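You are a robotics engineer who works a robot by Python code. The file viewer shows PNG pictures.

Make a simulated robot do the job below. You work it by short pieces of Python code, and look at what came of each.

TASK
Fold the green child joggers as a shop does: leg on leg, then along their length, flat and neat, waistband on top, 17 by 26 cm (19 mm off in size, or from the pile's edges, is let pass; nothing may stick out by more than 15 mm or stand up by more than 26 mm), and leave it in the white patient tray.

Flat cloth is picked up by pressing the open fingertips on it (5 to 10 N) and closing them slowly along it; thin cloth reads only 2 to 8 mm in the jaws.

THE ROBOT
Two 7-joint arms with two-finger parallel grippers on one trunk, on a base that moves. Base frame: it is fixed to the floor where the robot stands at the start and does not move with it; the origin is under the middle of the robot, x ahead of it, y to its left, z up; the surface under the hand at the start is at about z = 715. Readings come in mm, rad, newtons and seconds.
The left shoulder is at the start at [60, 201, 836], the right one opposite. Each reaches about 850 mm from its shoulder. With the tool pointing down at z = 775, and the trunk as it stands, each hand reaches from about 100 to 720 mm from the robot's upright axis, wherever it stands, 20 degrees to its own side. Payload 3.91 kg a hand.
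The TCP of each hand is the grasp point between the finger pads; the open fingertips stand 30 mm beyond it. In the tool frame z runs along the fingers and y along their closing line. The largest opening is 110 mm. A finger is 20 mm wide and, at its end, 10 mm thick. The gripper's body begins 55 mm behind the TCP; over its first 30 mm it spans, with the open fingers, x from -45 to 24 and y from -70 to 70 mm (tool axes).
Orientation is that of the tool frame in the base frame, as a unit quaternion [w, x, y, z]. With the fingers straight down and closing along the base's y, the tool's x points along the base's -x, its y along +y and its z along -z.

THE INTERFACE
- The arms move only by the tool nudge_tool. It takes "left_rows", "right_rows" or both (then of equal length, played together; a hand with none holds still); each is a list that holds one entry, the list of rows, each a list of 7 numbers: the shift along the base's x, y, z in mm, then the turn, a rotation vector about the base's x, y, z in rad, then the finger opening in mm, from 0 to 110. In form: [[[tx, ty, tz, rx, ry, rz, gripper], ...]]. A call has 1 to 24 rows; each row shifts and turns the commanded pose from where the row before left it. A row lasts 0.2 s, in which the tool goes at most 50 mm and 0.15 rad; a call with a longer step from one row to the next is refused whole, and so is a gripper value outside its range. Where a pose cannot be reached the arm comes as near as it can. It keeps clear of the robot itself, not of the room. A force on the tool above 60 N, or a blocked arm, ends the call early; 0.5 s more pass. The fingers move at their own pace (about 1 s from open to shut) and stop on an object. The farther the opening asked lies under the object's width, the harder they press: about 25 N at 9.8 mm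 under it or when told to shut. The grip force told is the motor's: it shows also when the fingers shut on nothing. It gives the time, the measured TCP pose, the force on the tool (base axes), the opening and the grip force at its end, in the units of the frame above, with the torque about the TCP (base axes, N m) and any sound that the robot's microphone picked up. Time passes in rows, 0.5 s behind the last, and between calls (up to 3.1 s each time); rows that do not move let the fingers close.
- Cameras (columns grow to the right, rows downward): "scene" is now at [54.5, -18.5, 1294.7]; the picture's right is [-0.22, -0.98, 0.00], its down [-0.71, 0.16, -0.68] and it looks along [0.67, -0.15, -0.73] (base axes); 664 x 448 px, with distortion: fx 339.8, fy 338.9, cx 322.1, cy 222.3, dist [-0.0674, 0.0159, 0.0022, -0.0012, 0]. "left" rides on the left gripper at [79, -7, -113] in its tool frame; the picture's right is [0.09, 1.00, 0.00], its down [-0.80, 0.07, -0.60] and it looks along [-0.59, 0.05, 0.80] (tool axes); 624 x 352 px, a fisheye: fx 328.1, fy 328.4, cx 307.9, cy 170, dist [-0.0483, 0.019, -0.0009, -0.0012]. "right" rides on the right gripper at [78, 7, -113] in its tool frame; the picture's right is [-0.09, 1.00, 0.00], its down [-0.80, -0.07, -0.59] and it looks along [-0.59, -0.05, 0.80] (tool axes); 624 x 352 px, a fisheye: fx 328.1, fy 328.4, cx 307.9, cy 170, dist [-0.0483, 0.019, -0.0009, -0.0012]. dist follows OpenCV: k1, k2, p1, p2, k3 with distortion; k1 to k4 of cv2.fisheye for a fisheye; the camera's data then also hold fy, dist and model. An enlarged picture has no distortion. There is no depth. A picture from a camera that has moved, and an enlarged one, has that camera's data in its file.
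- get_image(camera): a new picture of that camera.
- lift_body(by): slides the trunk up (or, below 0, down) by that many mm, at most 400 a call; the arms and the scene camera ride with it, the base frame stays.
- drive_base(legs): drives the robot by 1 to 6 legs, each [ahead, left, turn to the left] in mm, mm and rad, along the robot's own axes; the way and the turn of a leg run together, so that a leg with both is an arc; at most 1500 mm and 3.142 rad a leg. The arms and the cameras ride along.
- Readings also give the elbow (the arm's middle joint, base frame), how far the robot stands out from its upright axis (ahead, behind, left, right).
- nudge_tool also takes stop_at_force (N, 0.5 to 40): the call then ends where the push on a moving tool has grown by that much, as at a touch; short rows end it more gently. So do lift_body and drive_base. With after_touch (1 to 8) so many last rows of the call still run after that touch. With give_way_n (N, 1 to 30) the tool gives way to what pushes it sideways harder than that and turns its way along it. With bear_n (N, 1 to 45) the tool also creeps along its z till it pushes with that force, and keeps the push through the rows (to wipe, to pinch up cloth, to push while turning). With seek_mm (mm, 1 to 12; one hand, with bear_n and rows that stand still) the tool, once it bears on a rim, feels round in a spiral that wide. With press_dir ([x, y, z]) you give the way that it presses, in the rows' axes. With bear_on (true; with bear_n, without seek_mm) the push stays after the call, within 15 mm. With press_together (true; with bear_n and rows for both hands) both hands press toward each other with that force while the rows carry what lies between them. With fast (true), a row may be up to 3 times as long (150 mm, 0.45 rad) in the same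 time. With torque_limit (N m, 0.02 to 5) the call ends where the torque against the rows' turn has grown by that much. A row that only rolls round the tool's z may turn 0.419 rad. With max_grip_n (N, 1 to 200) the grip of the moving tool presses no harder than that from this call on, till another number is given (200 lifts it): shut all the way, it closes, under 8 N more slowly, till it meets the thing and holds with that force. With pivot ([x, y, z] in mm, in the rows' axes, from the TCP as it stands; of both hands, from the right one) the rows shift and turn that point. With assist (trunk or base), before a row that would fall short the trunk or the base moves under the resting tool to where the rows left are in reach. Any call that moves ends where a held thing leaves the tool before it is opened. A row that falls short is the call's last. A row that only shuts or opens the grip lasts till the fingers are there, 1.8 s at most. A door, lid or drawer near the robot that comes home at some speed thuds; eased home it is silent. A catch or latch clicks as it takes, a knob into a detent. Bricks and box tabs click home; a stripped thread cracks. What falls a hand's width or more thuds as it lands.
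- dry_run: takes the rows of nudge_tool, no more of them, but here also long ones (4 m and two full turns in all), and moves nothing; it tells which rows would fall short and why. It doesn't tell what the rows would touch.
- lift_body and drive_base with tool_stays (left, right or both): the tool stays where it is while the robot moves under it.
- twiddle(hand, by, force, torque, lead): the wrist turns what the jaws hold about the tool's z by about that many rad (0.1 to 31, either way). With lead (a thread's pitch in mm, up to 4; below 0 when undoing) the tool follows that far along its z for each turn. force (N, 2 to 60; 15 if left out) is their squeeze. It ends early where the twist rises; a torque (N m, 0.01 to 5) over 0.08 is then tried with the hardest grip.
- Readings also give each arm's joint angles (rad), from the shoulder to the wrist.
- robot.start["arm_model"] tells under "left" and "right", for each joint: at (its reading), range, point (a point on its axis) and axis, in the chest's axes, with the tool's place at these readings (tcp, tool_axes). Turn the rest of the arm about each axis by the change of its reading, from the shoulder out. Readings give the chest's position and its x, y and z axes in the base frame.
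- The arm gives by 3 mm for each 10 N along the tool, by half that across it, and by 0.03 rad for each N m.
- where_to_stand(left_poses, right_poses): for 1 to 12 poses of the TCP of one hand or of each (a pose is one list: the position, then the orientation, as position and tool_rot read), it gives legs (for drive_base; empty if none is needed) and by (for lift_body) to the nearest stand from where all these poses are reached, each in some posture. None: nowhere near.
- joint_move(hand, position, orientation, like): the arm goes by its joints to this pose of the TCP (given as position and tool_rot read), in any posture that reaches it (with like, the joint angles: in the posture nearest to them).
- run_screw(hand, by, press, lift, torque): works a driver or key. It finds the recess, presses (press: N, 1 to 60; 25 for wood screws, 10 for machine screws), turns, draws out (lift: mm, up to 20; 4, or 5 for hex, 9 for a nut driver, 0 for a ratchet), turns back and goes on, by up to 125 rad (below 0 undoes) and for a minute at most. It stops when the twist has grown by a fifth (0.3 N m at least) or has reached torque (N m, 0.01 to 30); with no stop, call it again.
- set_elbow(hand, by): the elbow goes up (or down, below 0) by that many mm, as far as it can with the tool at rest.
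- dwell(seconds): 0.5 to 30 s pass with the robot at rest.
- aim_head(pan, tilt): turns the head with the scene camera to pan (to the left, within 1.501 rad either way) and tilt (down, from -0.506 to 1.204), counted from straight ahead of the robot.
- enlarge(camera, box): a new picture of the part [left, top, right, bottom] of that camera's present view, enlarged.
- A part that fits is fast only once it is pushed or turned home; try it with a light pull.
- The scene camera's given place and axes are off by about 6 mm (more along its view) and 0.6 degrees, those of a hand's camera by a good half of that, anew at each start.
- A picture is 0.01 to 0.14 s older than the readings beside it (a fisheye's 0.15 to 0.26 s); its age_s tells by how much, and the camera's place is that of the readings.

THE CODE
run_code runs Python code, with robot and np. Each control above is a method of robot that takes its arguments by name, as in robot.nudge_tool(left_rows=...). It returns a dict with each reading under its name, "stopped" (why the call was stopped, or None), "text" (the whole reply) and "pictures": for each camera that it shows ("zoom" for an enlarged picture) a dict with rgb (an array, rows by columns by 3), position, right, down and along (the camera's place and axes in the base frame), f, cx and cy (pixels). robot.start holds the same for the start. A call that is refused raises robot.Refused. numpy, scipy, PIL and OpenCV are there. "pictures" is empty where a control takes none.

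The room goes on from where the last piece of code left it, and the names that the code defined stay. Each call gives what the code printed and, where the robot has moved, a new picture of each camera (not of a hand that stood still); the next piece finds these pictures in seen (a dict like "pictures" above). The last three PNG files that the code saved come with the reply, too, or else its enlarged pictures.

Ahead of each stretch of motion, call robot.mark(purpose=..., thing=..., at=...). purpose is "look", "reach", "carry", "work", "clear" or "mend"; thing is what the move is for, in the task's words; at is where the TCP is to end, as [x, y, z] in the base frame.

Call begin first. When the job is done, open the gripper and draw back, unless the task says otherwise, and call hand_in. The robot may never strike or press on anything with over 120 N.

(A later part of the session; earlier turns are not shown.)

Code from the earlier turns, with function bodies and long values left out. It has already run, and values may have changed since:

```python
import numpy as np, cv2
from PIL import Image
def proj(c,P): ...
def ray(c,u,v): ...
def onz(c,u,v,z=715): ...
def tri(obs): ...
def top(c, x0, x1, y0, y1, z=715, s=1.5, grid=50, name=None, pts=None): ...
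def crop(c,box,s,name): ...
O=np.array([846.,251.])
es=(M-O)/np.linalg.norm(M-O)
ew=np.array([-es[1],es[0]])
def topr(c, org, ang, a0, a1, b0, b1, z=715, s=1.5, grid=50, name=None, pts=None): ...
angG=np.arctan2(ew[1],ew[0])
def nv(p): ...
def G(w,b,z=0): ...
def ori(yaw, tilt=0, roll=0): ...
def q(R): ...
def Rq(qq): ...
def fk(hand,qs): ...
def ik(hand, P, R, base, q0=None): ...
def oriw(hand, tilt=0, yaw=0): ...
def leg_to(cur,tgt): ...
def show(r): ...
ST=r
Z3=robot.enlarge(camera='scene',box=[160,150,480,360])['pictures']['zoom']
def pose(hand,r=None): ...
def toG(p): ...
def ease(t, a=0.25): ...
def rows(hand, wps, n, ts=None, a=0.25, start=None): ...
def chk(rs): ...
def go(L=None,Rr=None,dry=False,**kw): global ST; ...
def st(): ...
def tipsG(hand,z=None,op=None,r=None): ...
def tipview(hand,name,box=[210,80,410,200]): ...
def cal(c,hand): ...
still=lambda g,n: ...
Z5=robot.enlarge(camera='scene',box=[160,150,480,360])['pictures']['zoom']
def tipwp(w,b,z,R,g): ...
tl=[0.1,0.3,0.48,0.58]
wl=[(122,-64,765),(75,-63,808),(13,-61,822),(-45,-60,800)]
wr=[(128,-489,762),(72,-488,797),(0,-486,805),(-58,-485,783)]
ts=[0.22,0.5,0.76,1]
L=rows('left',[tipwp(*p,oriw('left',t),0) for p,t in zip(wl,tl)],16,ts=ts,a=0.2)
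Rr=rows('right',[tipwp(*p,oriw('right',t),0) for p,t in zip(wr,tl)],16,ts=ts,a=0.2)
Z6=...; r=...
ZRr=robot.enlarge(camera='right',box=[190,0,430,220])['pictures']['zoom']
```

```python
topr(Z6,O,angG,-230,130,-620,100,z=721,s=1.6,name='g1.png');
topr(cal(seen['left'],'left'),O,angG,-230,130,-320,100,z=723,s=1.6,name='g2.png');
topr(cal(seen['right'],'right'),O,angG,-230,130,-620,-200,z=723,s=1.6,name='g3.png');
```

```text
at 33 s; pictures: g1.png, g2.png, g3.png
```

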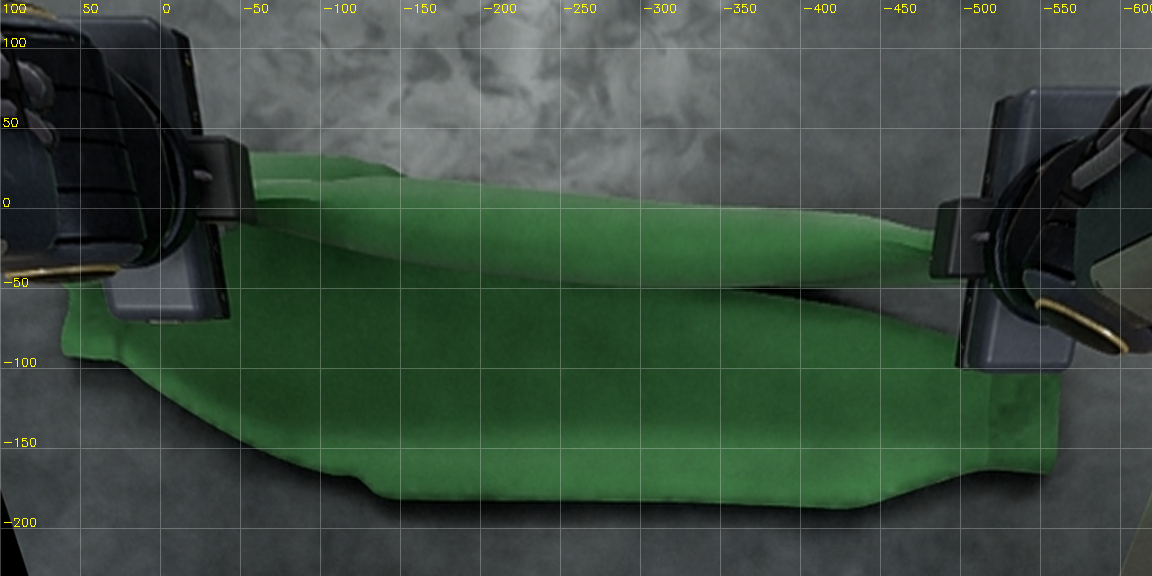

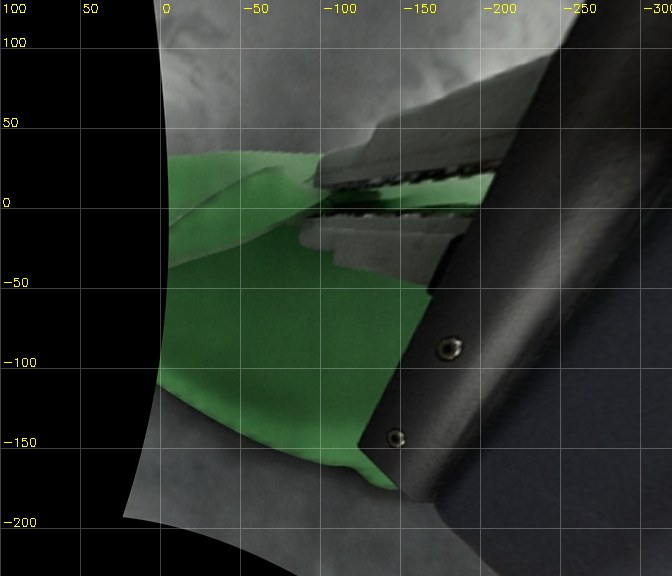

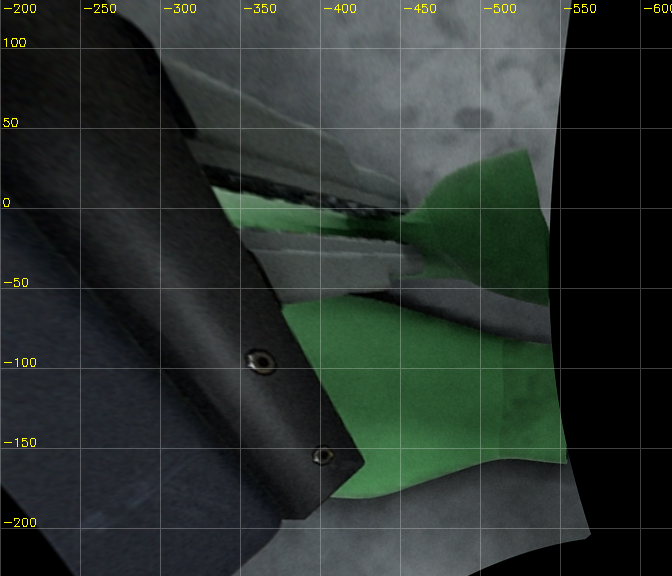

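```python
c=cal(ZRr,'right'); p,R,g=pose('right')
print('cam',toG(c['position']),'tip',toG(p+R.apply([0,0,30])))
for nm,uv in(('inner',(419,57)),('outer',(126,115)),('inner at seam',(366,262)),('outer at seam',(231,320))):
    d=ray(c,*uv)
    print(nm)
    for t in (130,145,160,175,190,205):
        P=c['position']+t*d; print('  ',t,toG(P),round(np.linalg.norm(P-(p+R.apply([0,0,30]))),1))
```

```text
cam [-144.13 -565.58  892.5 ] tip [ -58.48 -485.08  779.51]
inner
   130 [ -87.37 -550.03  776.58] 71.1
   145 [ -80.82 -548.24  763.2 ] 68.9
   160 [ -74.27 -546.44  749.83] 70.0
   175 [ -67.72 -544.65  736.45] 74.1
   190 [ -61.17 -542.85  723.08] 80.8
   205 [ -54.62 -541.06  709.7 ] 89.6
outer
   130 [ -50.27 -546.48  804.6 ] 66.8
   145 [ -39.44 -544.28  794.46] 64.0
   160 [ -28.61 -542.08  784.31] 64.5
   175 [ -17.78 -539.88  774.17] 68.5
   190 [  -6.95 -537.67  764.03] 75.2
   205 [   3.88 -535.47  753.89] 84.2
inner at seam
   130 [ -82.63 -520.65  787.14] 43.7
   145 [ -75.53 -515.47  774.98] 35.1
   160 [ -68.44 -510.28  762.83] 31.8
   175 [ -61.34 -505.1   750.67] 35.2
   190 [ -54.25 -499.91  738.52] 43.8
   205 [ -47.15 -494.73  726.36] 55.2
outer at seam
   130 [ -64.51 -513.78  803.73] 38.0
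   145 [ -55.33 -507.81  793.49] 26.9
   160 [ -46.14 -501.83  783.25] 21.1
   175 [ -36.95 -495.85  773.  ] 24.9
   190 [ -27.77 -489.88  762.76] 35.3
   205 [ -18.58 -483.9   752.52] 48.2
at 33 s; pictures: none, as the robot has not moved
```

```python
tl=[0.7,0.76,0.76]
wl=[(-58,-60,785),(-82,-59.5,767),(-101,-59,744)]
wr=[(-63,-485,762),(-94,-485,753),(-124,-484.5,741)]
ts=[0.33,0.66,1]
L=rows('left',[tipwp(*p,oriw('left',t),0) for p,t in zip(wl,tl)],10,ts=ts,a=0.2)
Rr=rows('right',[tipwp(*p,oriw('right',t),0) for p,t in zip(wr,tl)],10,ts=ts,a=0.2)
r=go(L,Rr,dry=True)
if 'every row' in r['text']:
    r=go(L,Rr)
    Z7=robot.enlarge(camera='scene',box=[150,190,500,380])['pictures']['zoom']
    ZL=robot.enlarge(camera='left',box=[130,0,490,220])['pictures']['zoom']
    ZRr=robot.enlarge(camera='right',box=[130,0,490,220])['pictures']['zoom']
```

```text
[(np.float64(12.7), np.float64(0.046)), (np.float64(14.8), np.float64(0.047))]
every row is in reach
t 36.2 stopped None chest z 945.8
  left wbz [-121.39  -59.12  765.8 ] F [-0.5, -0.8, -0.2] M [0.02, -0.05, 0.03] open 7.9 grip 7.5
  right wbz [-144.47 -485.14  762.6 ] F [0.6, 0.0, 0.0] M [0.06, 0.07, 0.06] open 8.1 grip 8.9
at 36 s; pictures: scene, right, left, 090_zoom.png, 091_zoom.png, 092_zoom.png
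```

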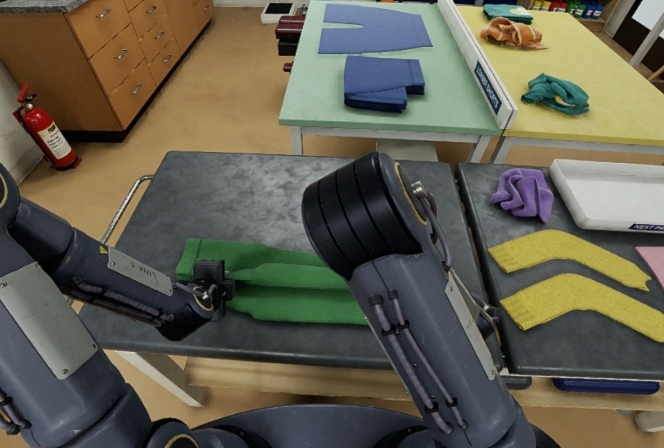

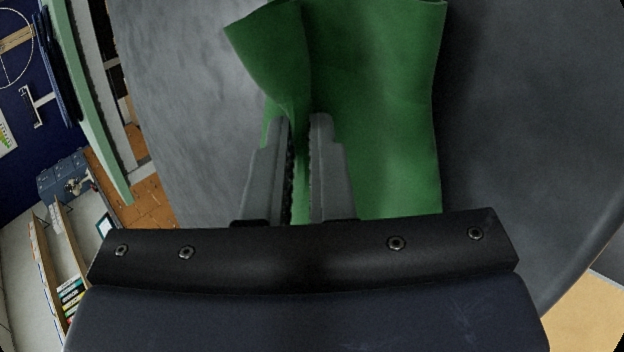

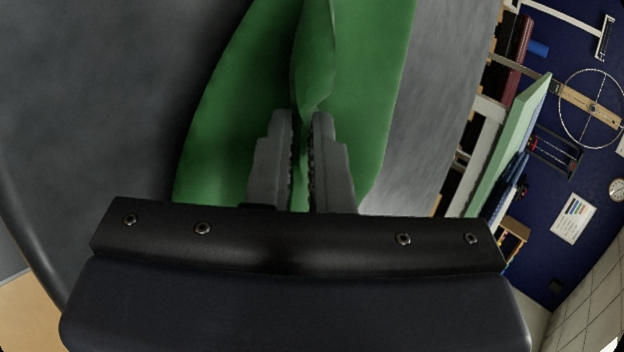

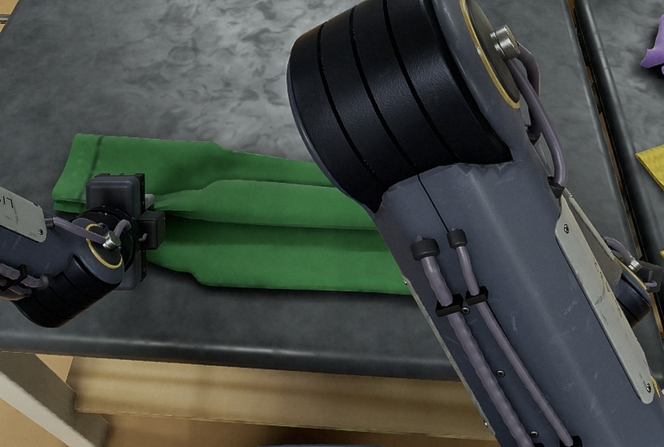

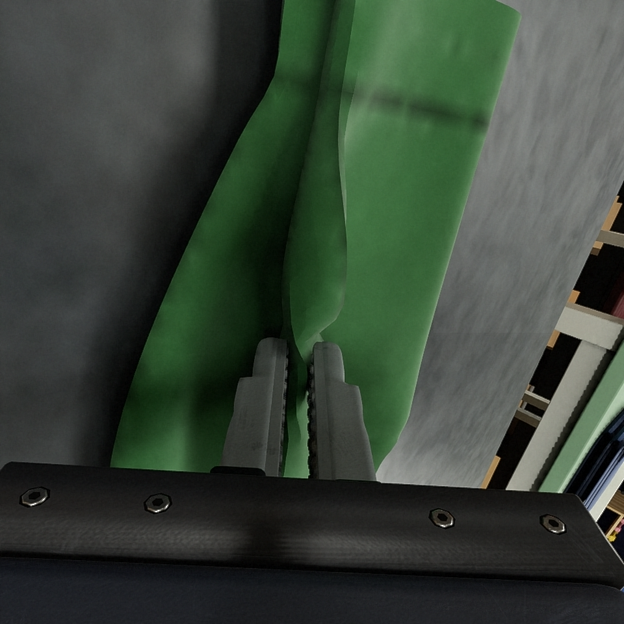

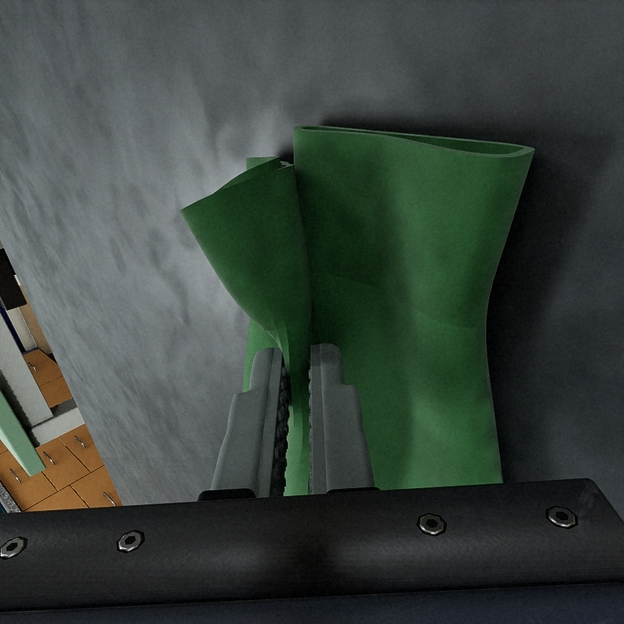

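```python
topr(Z7,O,angG,-230,80,-620,100,z=723,s=1.6,name='g1.png');
topr(cal(ZL,'left'),O,angG,-230,80,-220,100,z=725,s=2.2,grid=25,name='g2.png',pts=tipsG('left'));
topr(cal(ZRr,'right'),O,angG,-230,0,-620,-350,z=723,s=2.5,grid=25,name='g3.png',pts=tipsG('right'));
```

```text
at 36 s; pictures: g1.png, g2.png, g3.png
```

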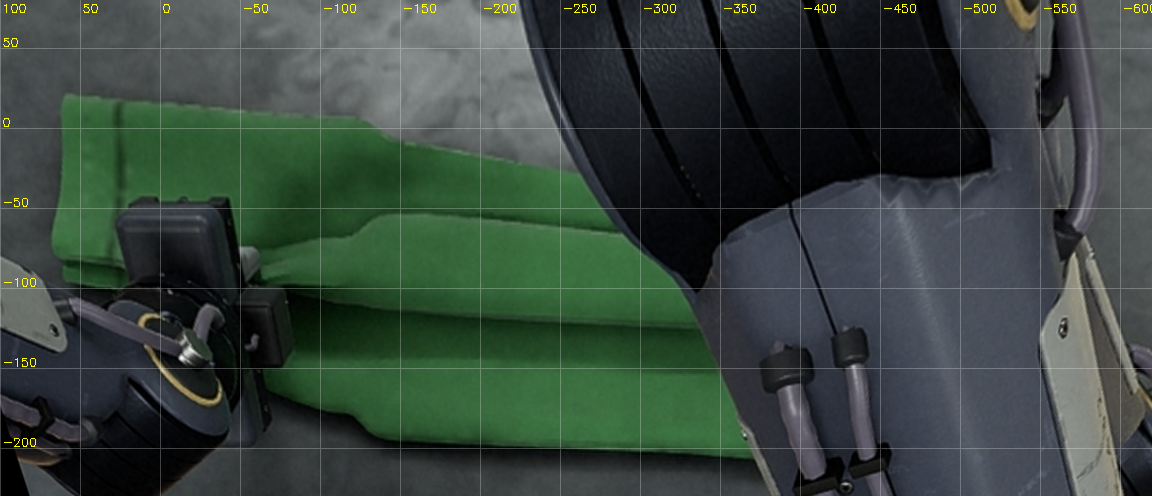

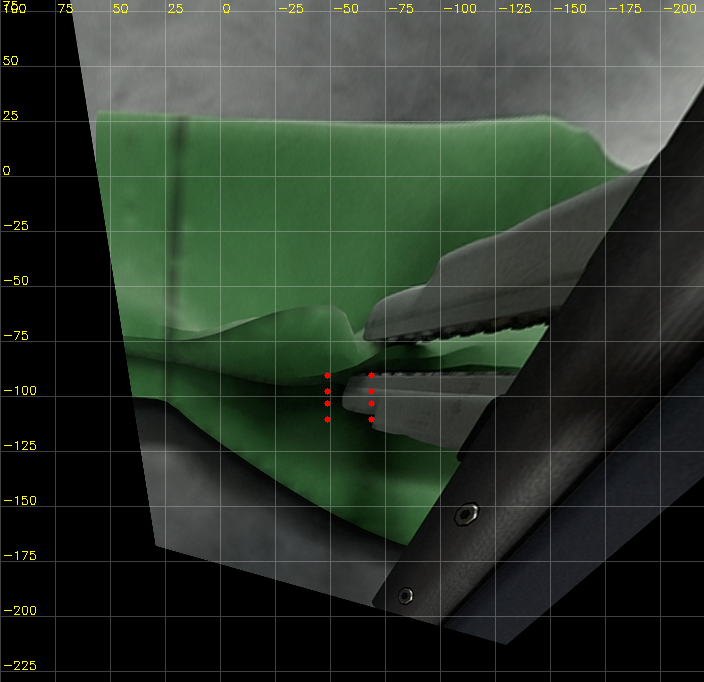

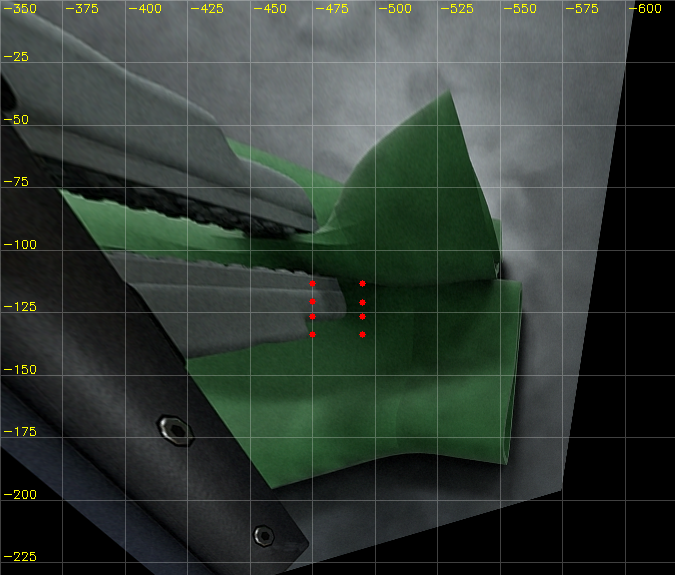

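```python
robot.mark(purpose='mend',thing='line the upper leg up with the lower leg',at=list(tipwp(-111,-59,742,oriw('left',.76),0)[0]))
tl=[0.76,0.76,0.76]
wl=[(-95,-59,757),(-92,-59,767),(-101,-58,768)]
wr=[(-115,-485,756),(-111,-485,768),(-131,-484,768)]
ts=[0.28,0.55,1]
L=rows('left',[tipwp(*p,oriw('left',t),0) for p,t in zip(wl,tl)],8,ts=ts,a=0.2)
Rr=rows('right',[tipwp(*p,oriw('right',t),0) for p,t in zip(wr,tl)],8,ts=ts,a=0.2)
r=go(L,Rr)
Z7=robot.enlarge(camera='scene',box=[150,190,500,380])['pictures']['zoom']
ZRr=robot.enlarge(camera='right',box=[130,0,490,220])['pictures']['zoom']
ZL=robot.enlarge(camera='left',box=[130,0,490,220])['pictures']['zoom']
topr(Z7,O,angG,-230,80,-620,100,z=723,s=1.6,name='g1.png');
Image.fromarray(ZRr['rgb']).save('g2.png')
topr(cal(ZRr,'right'),O,angG,-230,0,-620,-350,z=723,s=2.5,grid=25,name='g3.png',pts=tipsG('right'));
```

```text
t 38.3 stopped None chest z 945.6
  left wbz [-121.59  -57.61  789.1 ] F [-0.9, -1.1, -0.2] M [0.02, -0.03, 0.03] open 7.9 grip 7.9
  right wbz [-151.97 -484.17  789.2 ] F [0.8, 0.4, -0.1] M [0.05, 0.13, 0.01] open 8.1 grip 9.2
at 39 s; pictures: scene, right, left, g1.png, g2.png, g3.png
```

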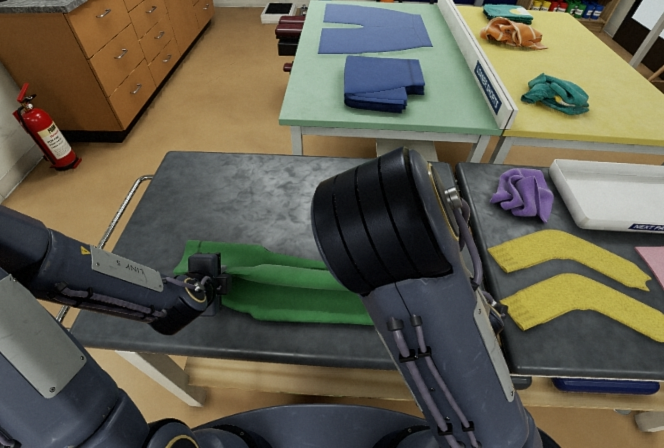

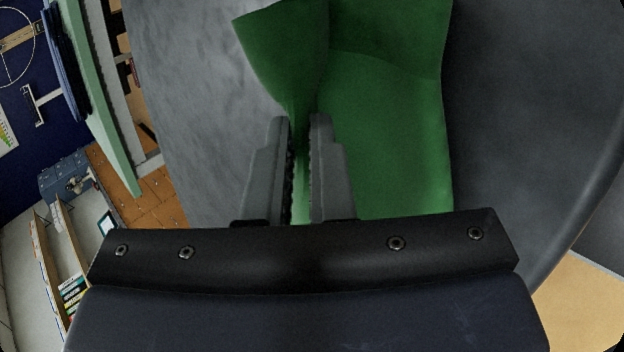

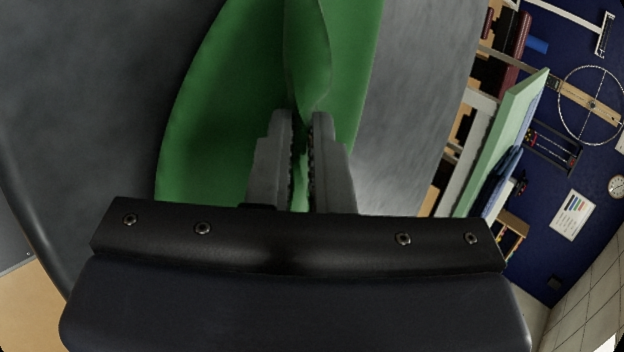

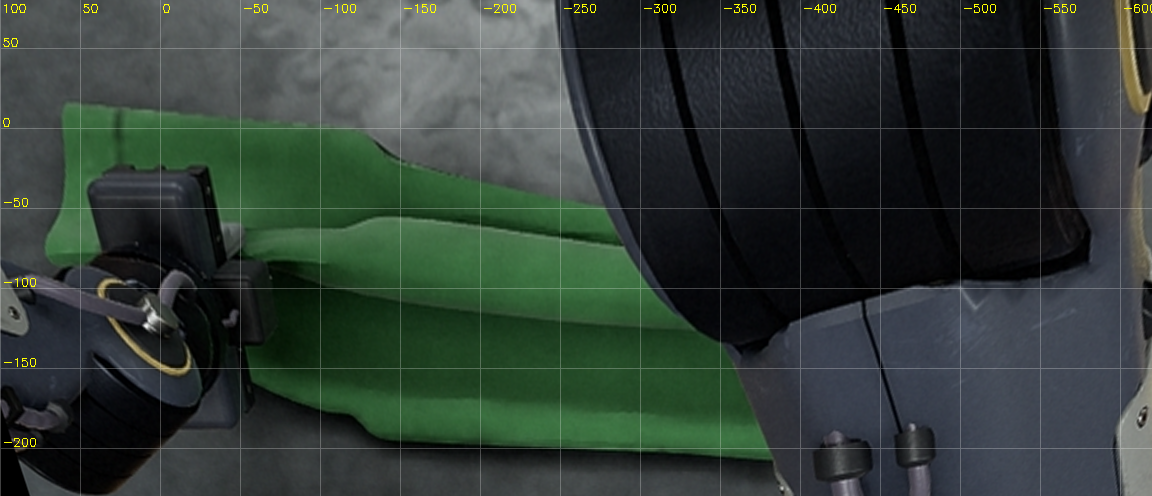

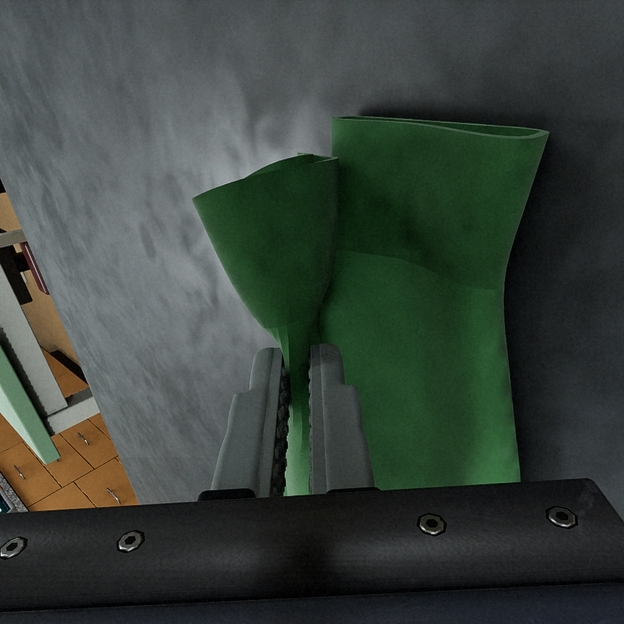

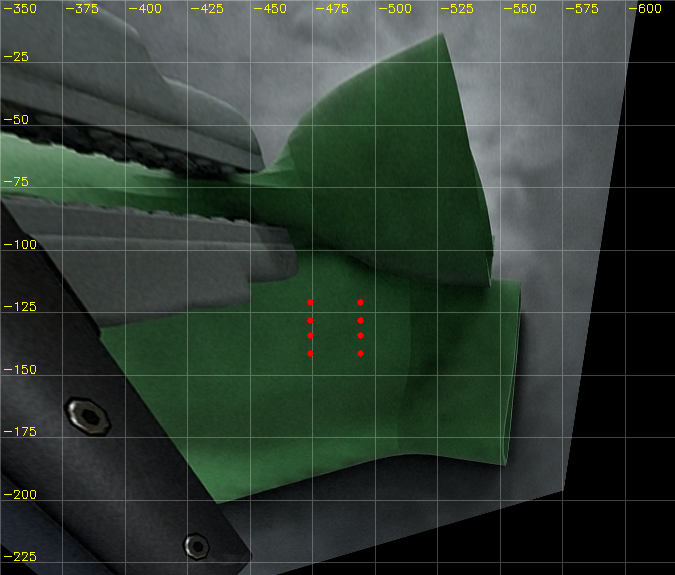

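```python
robot.mark(purpose='work',thing='lay the far leg on the near leg',at=list(tipwp(-111,-59,742,oriw('left',.76),0)[0]))
tl=[0.76,0.76,0.76]
wl=[(-103,-59,767),(-108,-59,756),(-110,-59,743)]
wr=[(-140,-486,767),(-146,-486,756),(-149,-486,742)]
ts=[0.3,0.63,1]
L=rows('left',[tipwp(*p,oriw('left',t),0) for p,t in zip(wl,tl)],6,ts=ts,a=0.2)
Rr=rows('right',[tipwp(*p,oriw('right',t),0) for p,t in zip(wr,tl)],6,ts=ts,a=0.2)
r=go(L,Rr)
Z7=robot.enlarge(camera='scene',box=[150,190,500,380])['pictures']['zoom']
ZRr=robot.enlarge(camera='right',box=[130,0,490,220])['pictures']['zoom']
ZL=robot.enlarge(camera='left',box=[130,0,490,220])['pictures']['zoom']
topr(Z7,O,angG,-230,80,-620,100,z=723,s=1.6,name='g1.png');
Image.fromarray(ZRr['rgb']).save('g2.png')
topr(cal(ZRr,'right'),O,angG,-230,0,-620,-350,z=723,s=2.5,grid=25,name='g3.png',pts=tipsG('right'));
```

```text
t 40.2 stopped None chest z 945.7
  left wbz [-130.34  -58.54  765.3 ] F [-1.1, -0.9, 0.0] M [0.0, -0.04, 0.02] open 7.9 grip 7.3
  right wbz [-169.92 -485.35  764.1 ] F [0.1, 0.6, 0.2] M [0.03, 0.05, 0.01] open 8.1 grip 9.3
at 40 s; pictures: scene, right, left, g1.png, g2.png, g3.png
```

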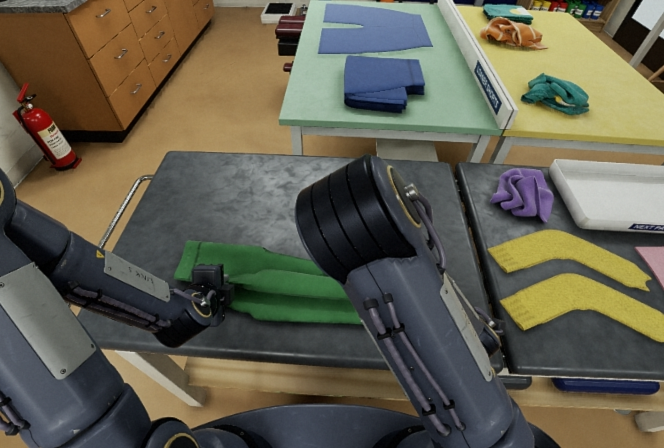

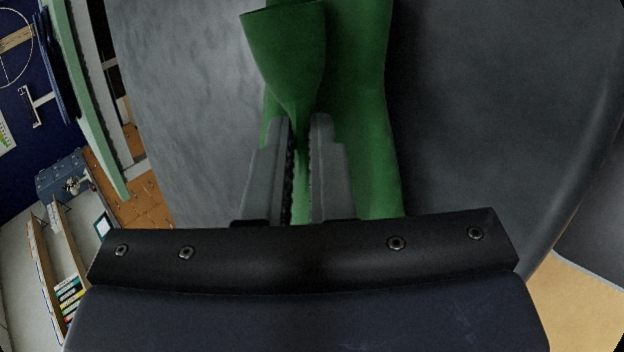

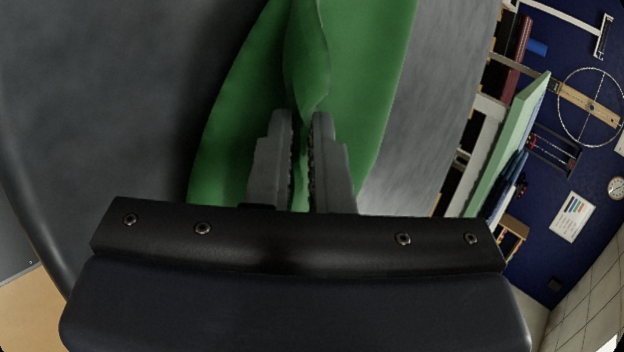

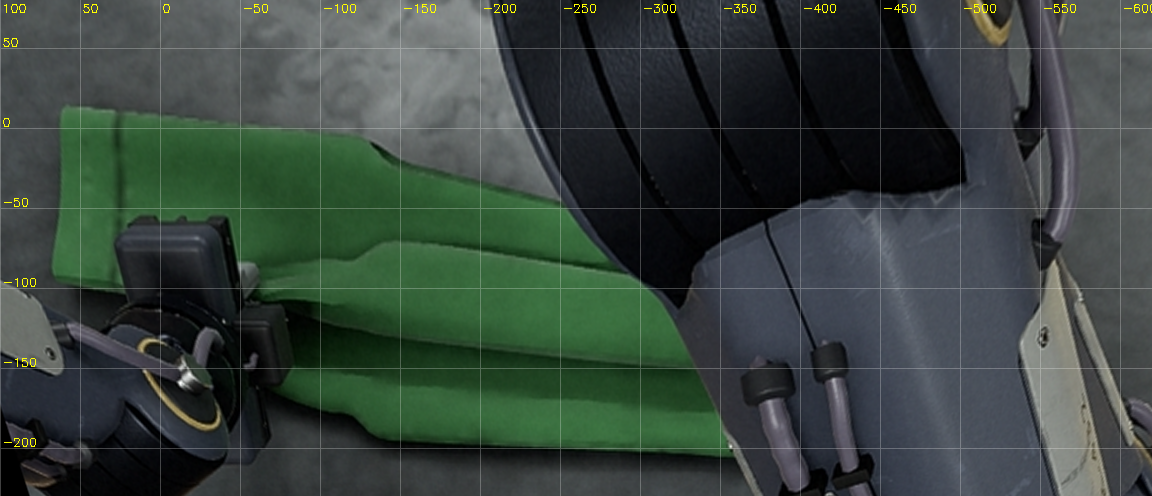

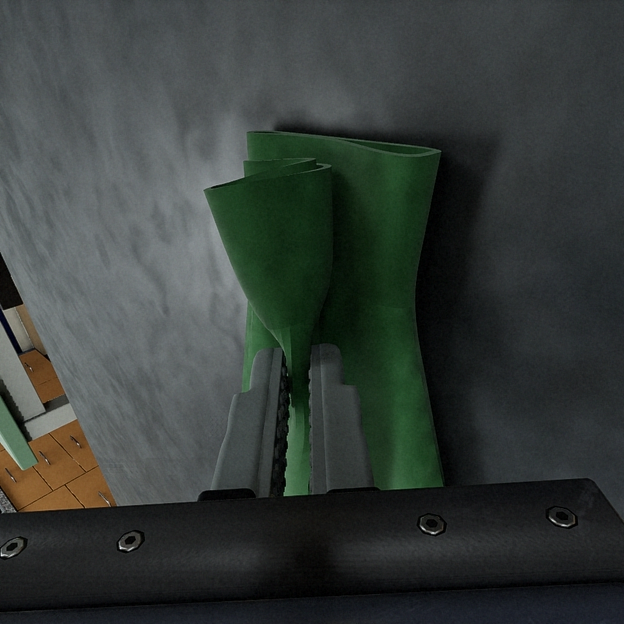

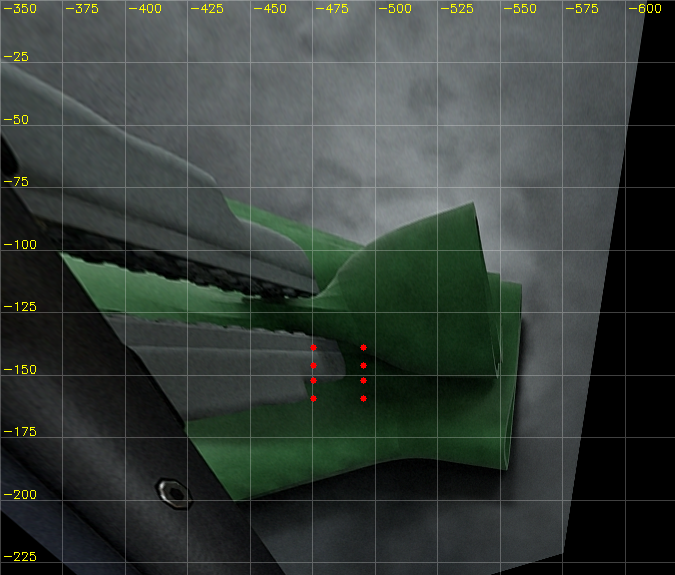

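```python
robot.mark(purpose='clear',thing='far leg of the green joggers',at=list(G(-150,-59,810)))
e3=lambda w,b,z: np.r_[w*ew-b*es,z]
u=e3(np.cos(.76),0,np.sin(.76))
rr=[[0,0,0,0,0,0,22.]]+[[*map(float,u*7),0,0,0,float(g)] for g in (36,50,64)]
r=go(rr,rr)
Z7=robot.enlarge(camera='scene',box=[150,190,500,380])['pictures']['zoom']
```

```text
t 41.9 stopped None chest z 945.6
  left wbz [-115.57  -59.49  780.  ] F [-0.6, -0.2, -0.2] M [0.01, -0.06, 0.03] open 64.4 grip 0.1
  right wbz [-154.59 -485.47  778.3 ] F [0.0, -0.1, -0.8] M [-0.03, -0.03, 0.0] open 64.4 grip 0.0
at 42 s; pictures: scene, right, left, 105_zoom.png
```

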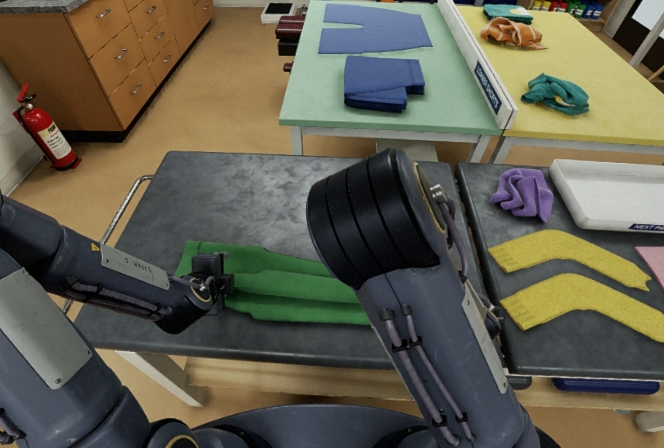

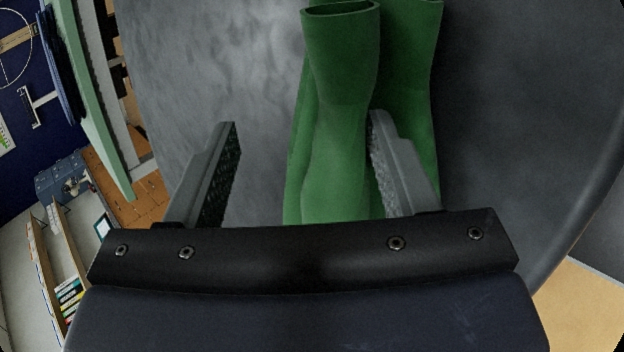

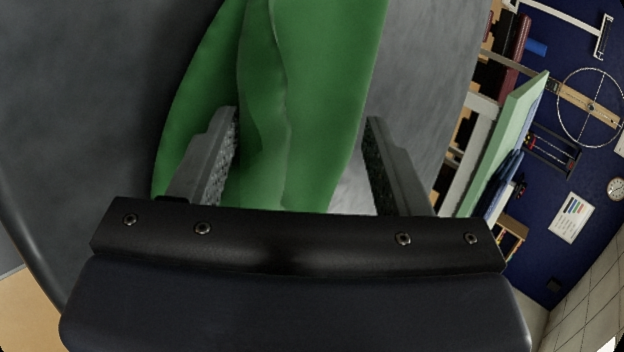

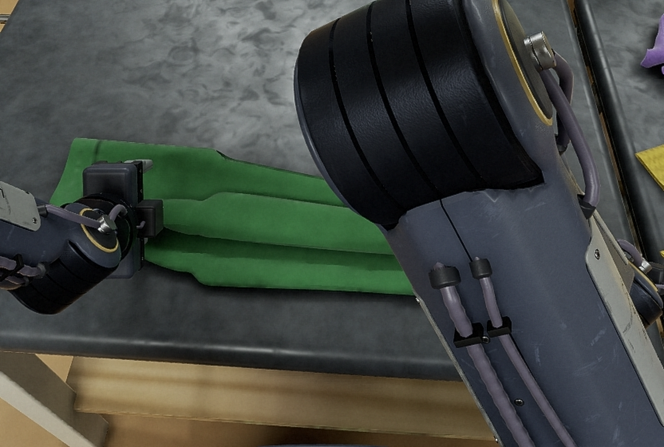

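```python
S8=dict(seen)
ZRr=robot.enlarge(camera='right',box=[170,0,470,230])['pictures']['zoom']
ZL=robot.enlarge(camera='left',box=[140,0,440,230])['pictures']['zoom']
Z8=robot.enlarge(camera='scene',box=[170,230,380,335])['pictures']['zoom']
print(toG(cal(ZRr,'right')['position']),toG(cal(ZL,'left')['position']),toG(Z8['position']))
print(ST['left_elbow'],ST['right_elbow'],ST['left_joint angles'],ST['right_joint angles'])
```

```text
[-237.01 -566.42  853.85] [-196.76   19.97  857.87] [-488.31 -272.96 1399.2 ]
[564.0, 406.0, 1212.0] [451.0, 51.0, 1190.0] [0.188, 0.511, 0.12, 2.449, -2.758, 0.672, 0.918] [-0.942, 1.03, -1.199, 2.566, -0.527, -0.871, -0.792]
at 42 s; pictures: 107_zoom.png, 108_zoom.png, 109_zoom.png
```

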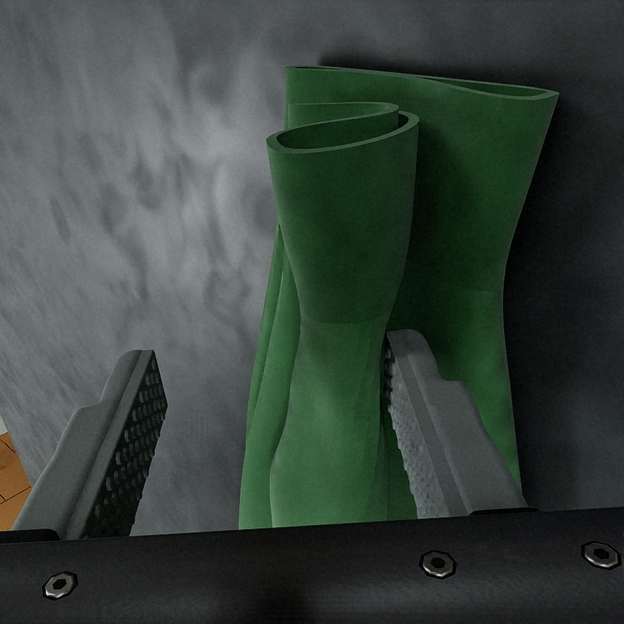

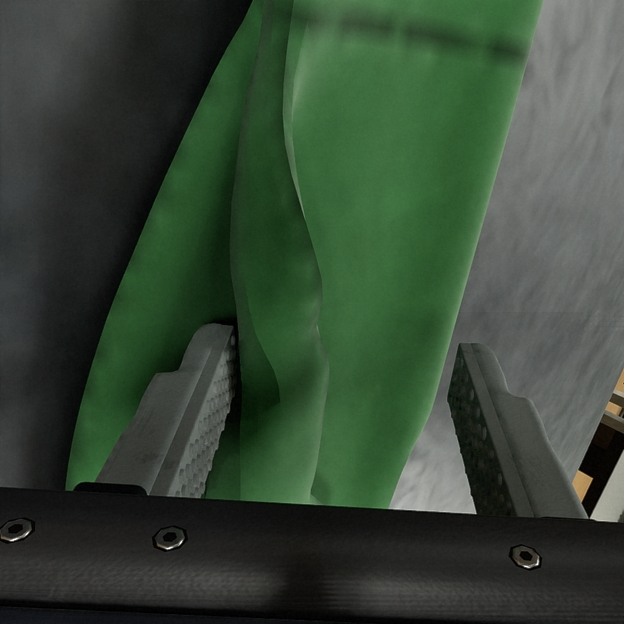

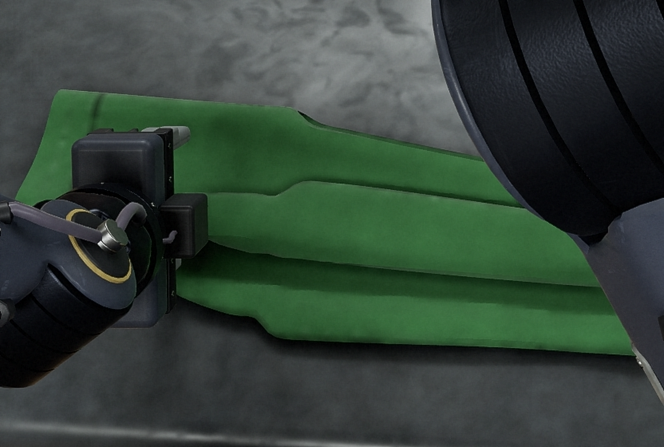

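```python
def tip(hand,r=None):
    p,R,g=pose(hand,r); return toG(p+R.apply([0,0,30]))
print(tip('left'),tip('right'))
L=rows('left',[tipwp(-106,-62,790,oriw('left',.62),60),tipwp(-70,-110,815,oriw('left',.1),52),tipwp(-62,-160,800,oriw('left',-.5),44)],13,ts=[.2,.6,1],a=0.2)
Rr=rows('right',[tipwp(-145,-486,790,oriw('right',.62),60),tipwp(-100,-475,815,oriw('right',.1),52),tipwp(-88,-462,800,oriw('right',-.5),44)],13,ts=[.2,.6,1],a=0.2)
r=go(L,Rr,dry=True)
if 'every row' in r['text']:
    robot.mark(purpose='mend',thing='folded-back outer edge of the upper leg',at=list(G(-75,-160,765)))
    r=go(L,Rr); print(ST['left_joint angles'],ST['right_joint angles'])
    Z9=robot.enlarge(camera='scene',box=[160,200,480,360])['pictures']['zoom']
```

```text
[-94.84 -59.42 758.32] [-134.02 -485.67  756.46]
[(np.float64(23.0), np.float64(0.144)), (np.float64(20.8), np.float64(0.144))]
every row is in reach
t 45.7 stopped None chest z 946.4
  left wbz [ -47.61 -160.09  826.4 ] F [0.1, -0.2, 0.3] M [0.02, 0.0, -0.01] open 44.3 grip 0.2
  right wbz [ -73.08 -462.74  826.5 ] F [0.0, 0.1, -0.2] M [0.01, -0.01, -0.01] open 45.5 grip 0.0
[-0.131, 0.953, 0.113, 1.19, -0.284, 1.58, -1.175] [-0.12, 0.824, -0.089, 1.349, -0.216, 1.499, -1.368]
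at 46 s; pictures: scene, right, left, 112_zoom.png
```

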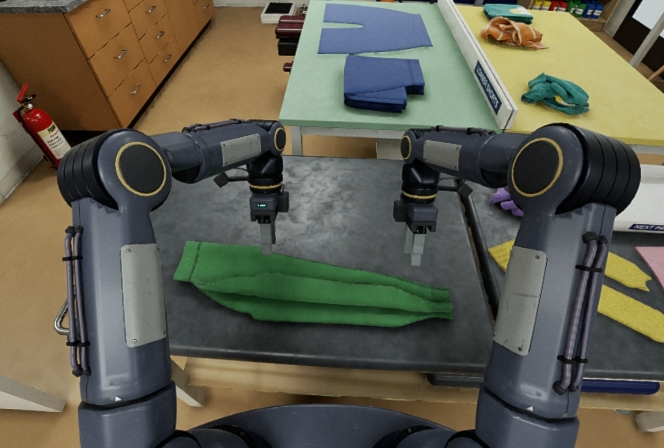

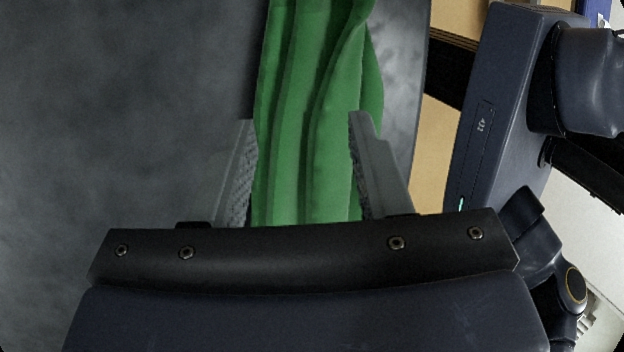

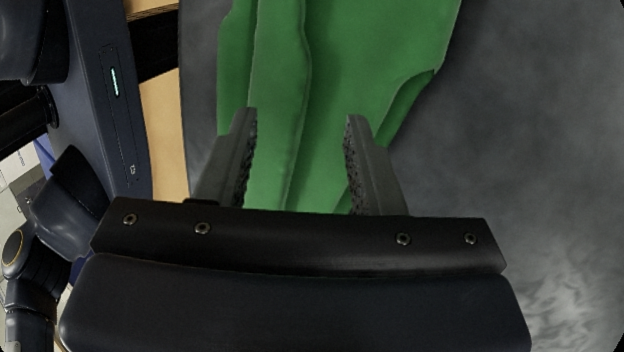

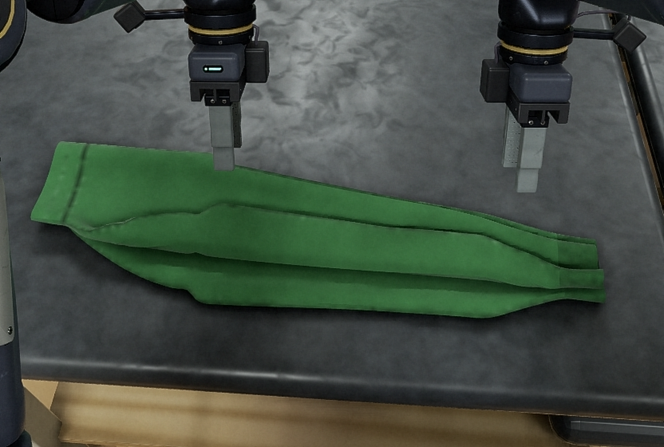

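```python
S9=dict(seen)
ZRr=robot.enlarge(camera='right',box=[210,0,430,220])['pictures']['zoom']
ZL=robot.enlarge(camera='left',box=[210,0,450,220])['pictures']['zoom']
Z9r=robot.enlarge(camera='scene',box=[350,255,470,335])['pictures']['zoom']
Z9l=robot.enlarge(camera='scene',box=[200,235,330,322])['pictures']['zoom']
Image.fromarray(np.hstack([ZL['rgb'],ZRr['rgb']])).save('a.png')
Image.fromarray(np.hstack([Z9l['rgb'],Z9r['rgb']])).save('b.png')
topr(Z9,O,angG,-230,80,-620,100,z=730,s=1.6,name='g1.png');
```

```text
at 46 s; pictures: a.png, b.png, g1.png
```

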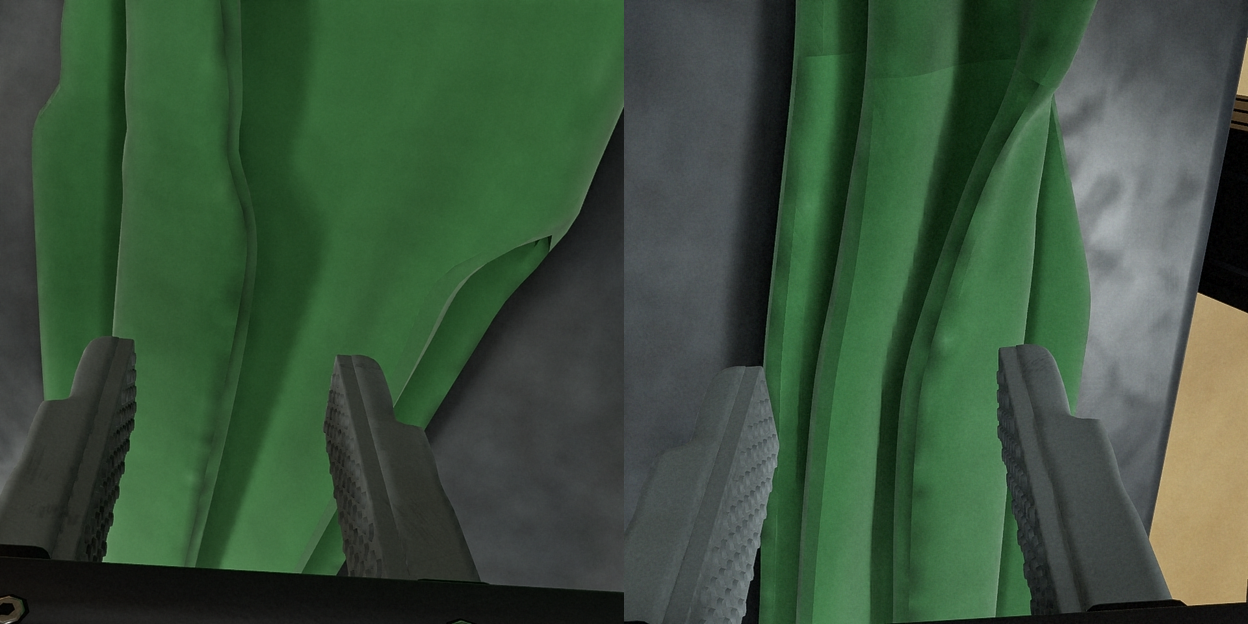

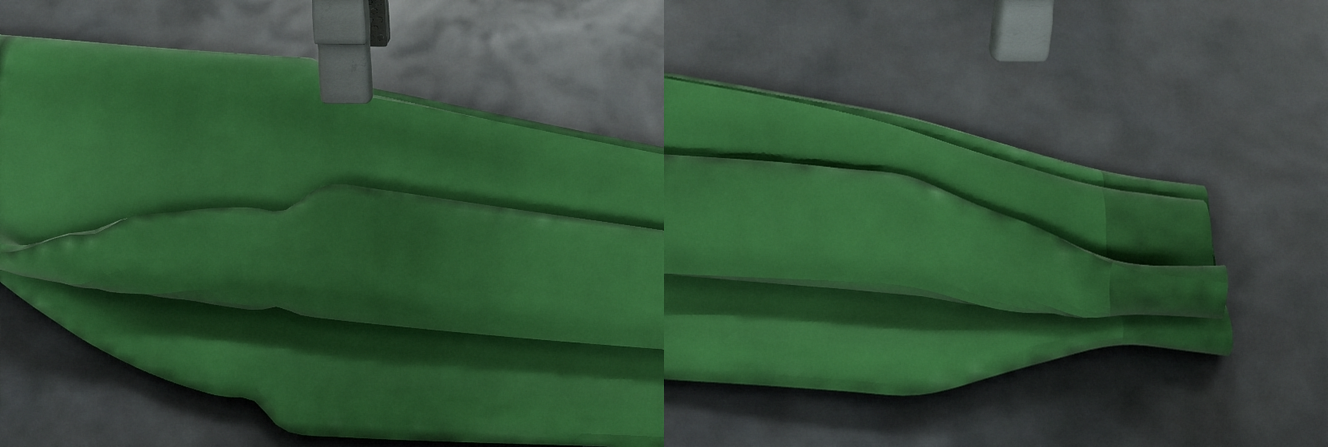

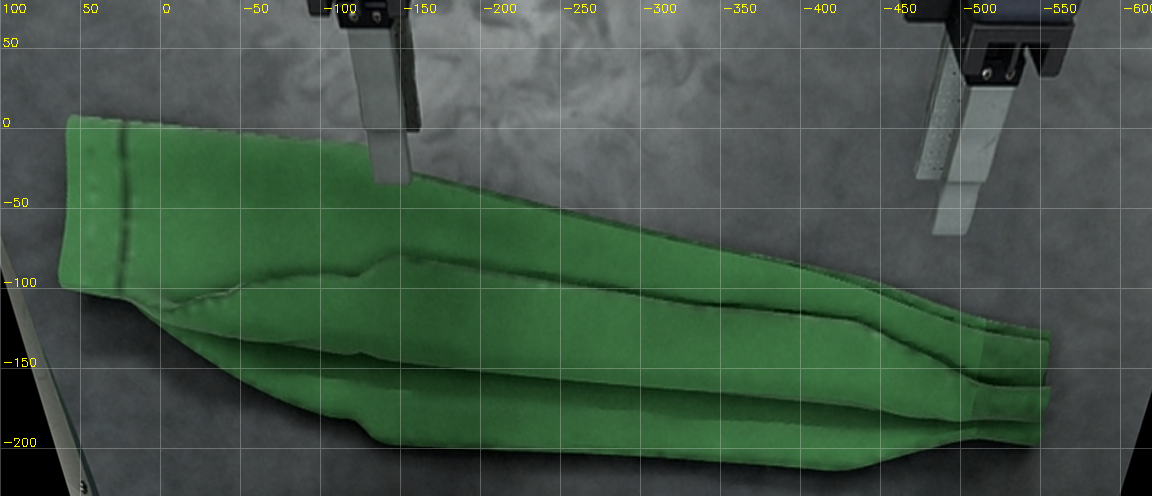

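```python
for hand,Z,obs in(('left',Z9l,(347,102)),('right',Z9r,(357,61))):
    p,R,g=pose(hand)
    c=[p+R.apply([0,sy*(g/2+9),30]) for sy in(-1,1)]
    P=min(c,key=lambda x:toG(x)[0])
    uv=proj(Z,P); d=np.linalg.norm(P-Z['position'])
    print(hand,toG(P),uv,obs,'mm off',(np.array(obs)-uv)*d/Z['f'])
cl_,cr_=cal(ZL,'left'),cal(ZRr,'right')
def T(obs):
    p,res=tri(obs); return toG(p),np.round(res,1)
print('step top',T([(Z9l,338,184),(cl_,247,235)]))
print('step notch',T([(Z9l,284,211),(cl_,231,150)]))
print('bottom step',T([(Z9l,298,433),(cl_,34,135)]))
print('knee flap',T([(Z9r,236,172),(cr_,918-624,385)]))
print('flap seam',T([(Z9r,446,261),(cr_,1033-624,80)]))
print('top inner seam',T([(Z9r,440,186),(cr_,868-624,79)]))
print('bottom inner seam',T([(Z9r,438,170),(cr_,797-624,58)]))
print(toG(cl_['position']),toG(cr_['position']))
```

```text
left [ -89.3  -159.9   814.89] [341.18  95.96] (347, 102) mm off [2.43 2.52]
right [-115.31 -462.54  815.31] [347.65  49.1 ] (357, 61) mm off [3.66 4.65]
step top (array([ -89.07, -147.35,  743.96]), array([2.2, 2.2]))
step notch (array([ -99.18, -125.54,  739.55]), array([0.6, 0.6]))
bottom step (array([-191.65, -139.45,  717.11]), array([0.2, 0.2]))
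knee flap (array([-125.86, -429.49,  742.94]), array([1.7, 1.7]))
flap seam (array([-165.93, -505.32,  743.55]), array([1.3, 1.3]))
top inner seam (array([-125.9 , -512.46,  731.1 ]), array([3.4, 3.4]))
bottom inner seam (array([-112.36, -517.74,  719.45]), array([3., 3.]))
[  3.03 -81.04 926.77] [ -29.05 -544.46  928.13]
at 46 s; pictures: none, as the robot has not moved
```

```python
def cal(c,hand):
    c=dict(c)
    if hand=='left': c['position']=c['position']+3.0*c['right']
    if hand=='right': c['position']=c['position']+2.2*c['right']-4.3*c['down']
    if hand=='scene': c['position']=c['position']-3*c['right']-3*c['down']
    return c
a_,b_=cal(Z9l,'scene'),cal(Z9r,'scene')
print('step top',T([(a_,338,184),(cl_,247,235)]))
print('step notch',T([(a_,284,211),(cl_,231,150)]))
print('bottom step',T([(a_,298,433),(cl_,34,135)]))
print('knee flap',T([(b_,236,172),(cr_,918-624,385)]))
print('flap seam',T([(b_,446,261),(cr_,1033-624,80)]))
print('top inner seam',T([(b_,440,186),(cr_,868-624,79)]))
print('bottom inner seam',T([(b_,438,170),(cr_,797-624,58)]))
def curve_tri(c1,pts1,c2,pts2):
    # intersect rays of c1 with polyline seen in c2
    out=[]
    p2=np.array(pts2,float); tt=np.linspace(0,len(p2)-1,200); d2=np.c_[np.interp(tt,range(len(p2)),p2[:,0]),np.interp(tt,range(len(p2)),p2[:,1])]
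    for u,v in pts1:
        zs=np.arange(705,800,.25); P=np.array([onz(c1,u,v,z) for z in zs]); uv=proj(c2,P)
        D=np.linalg.norm(uv[:,None]-d2[None],axis=2).min(1); i=D.argmin(); out.append((toG(P[i]),round(D[i],1)))
    return out
print('flap edge R',*curve_tri(cr_,[(282,560),(286,430),(305,340),(330,260),(360,180)],b_,[(0,155),(120,161),(200,168),(240,174),(300,197),(380,232),(430,258),(446,261)]),sep='\n')
print('top inner R',*curve_tri(cr_,[(178,560),(190,420),(208,290),(230,170)],b_,[(0,80),(120,98),(200,113),(280,143),(360,170),(440,186)]),sep='\n')
print('flap edge L',*curve_tri(cl_,[(250,260),(236,340),(218,440),(200,540)],a_,[(310,192),(338,184),(450,199),(560,214),(664,230)]),sep='\n')
print('top inner L',*curve_tri(cl_,[(470,278),(430,340),(400,400),(310,560)],a_,[(330,66),(380,95),(480,118),(560,135),(664,155)]),sep='\n')
```

```text
step top (array([ -87.47, -145.36,  747.67]), array([1.5, 1.5]))
step notch (array([ -97.52, -123.81,  743.21]), array([0.3, 0.3]))
bottom step (array([-189.4 , -137.67,  719.96]), array([0.8, 0.8]))
knee flap (array([-124.36, -428.24,  743.74]), array([0.3, 0.3]))
flap seam (array([-164.  , -504.12,  744.99]), array([0.4, 0.4]))
top inner seam (array([-124.2 , -511.19,  732.75]), array([1.6, 1.6]))
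bottom inner seam (array([-110.76, -516.42,  721.25]), array([1.2, 1.2]))
flap edge R
(array([-115.63, -361.07,  741.  ]), np.float64(1.2))
(array([-121.23, -413.12,  742.25]), np.float64(0.3))
(array([-129.86, -441.19,  742.75]), np.float64(0.7))
(array([-139.87, -462.47,  742.25]), np.float64(1.4))
(array([-150.43, -481.98,  742.25]), np.float64(0.1))
top inner R
(array([ -81.32, -373.02,  733.75]), np.float64(0.3))
(array([ -93.59, -423.31,  734.75]), np.float64(0.1))
(array([-106.78, -459.03,  730.75]), np.float64(0.6))
(array([-117.83, -488.97,  730.5 ]), np.float64(0.6))
flap edge L
(array([ -86.88, -151.04,  746.75]), np.float64(0.5))
(array([ -90.1 , -177.57,  745.  ]), np.float64(0.4))
(array([ -95.14, -218.08,  742.5 ]), np.float64(0.2))
(array([-101.76, -270.31,  739.  ]), np.float64(0.4))
top inner L
(array([ -25.67, -140.52,  747.25]), np.float64(0.2))
(array([ -33.37, -163.41,  737.  ]), np.float64(0.1))
(array([ -38.  , -185.35,  735.  ]), np.float64(0.5))
(array([ -56.88, -261.72,  734.  ]), np.float64(0.2))
at 46 s; pictures: none, as the robot has not moved
```

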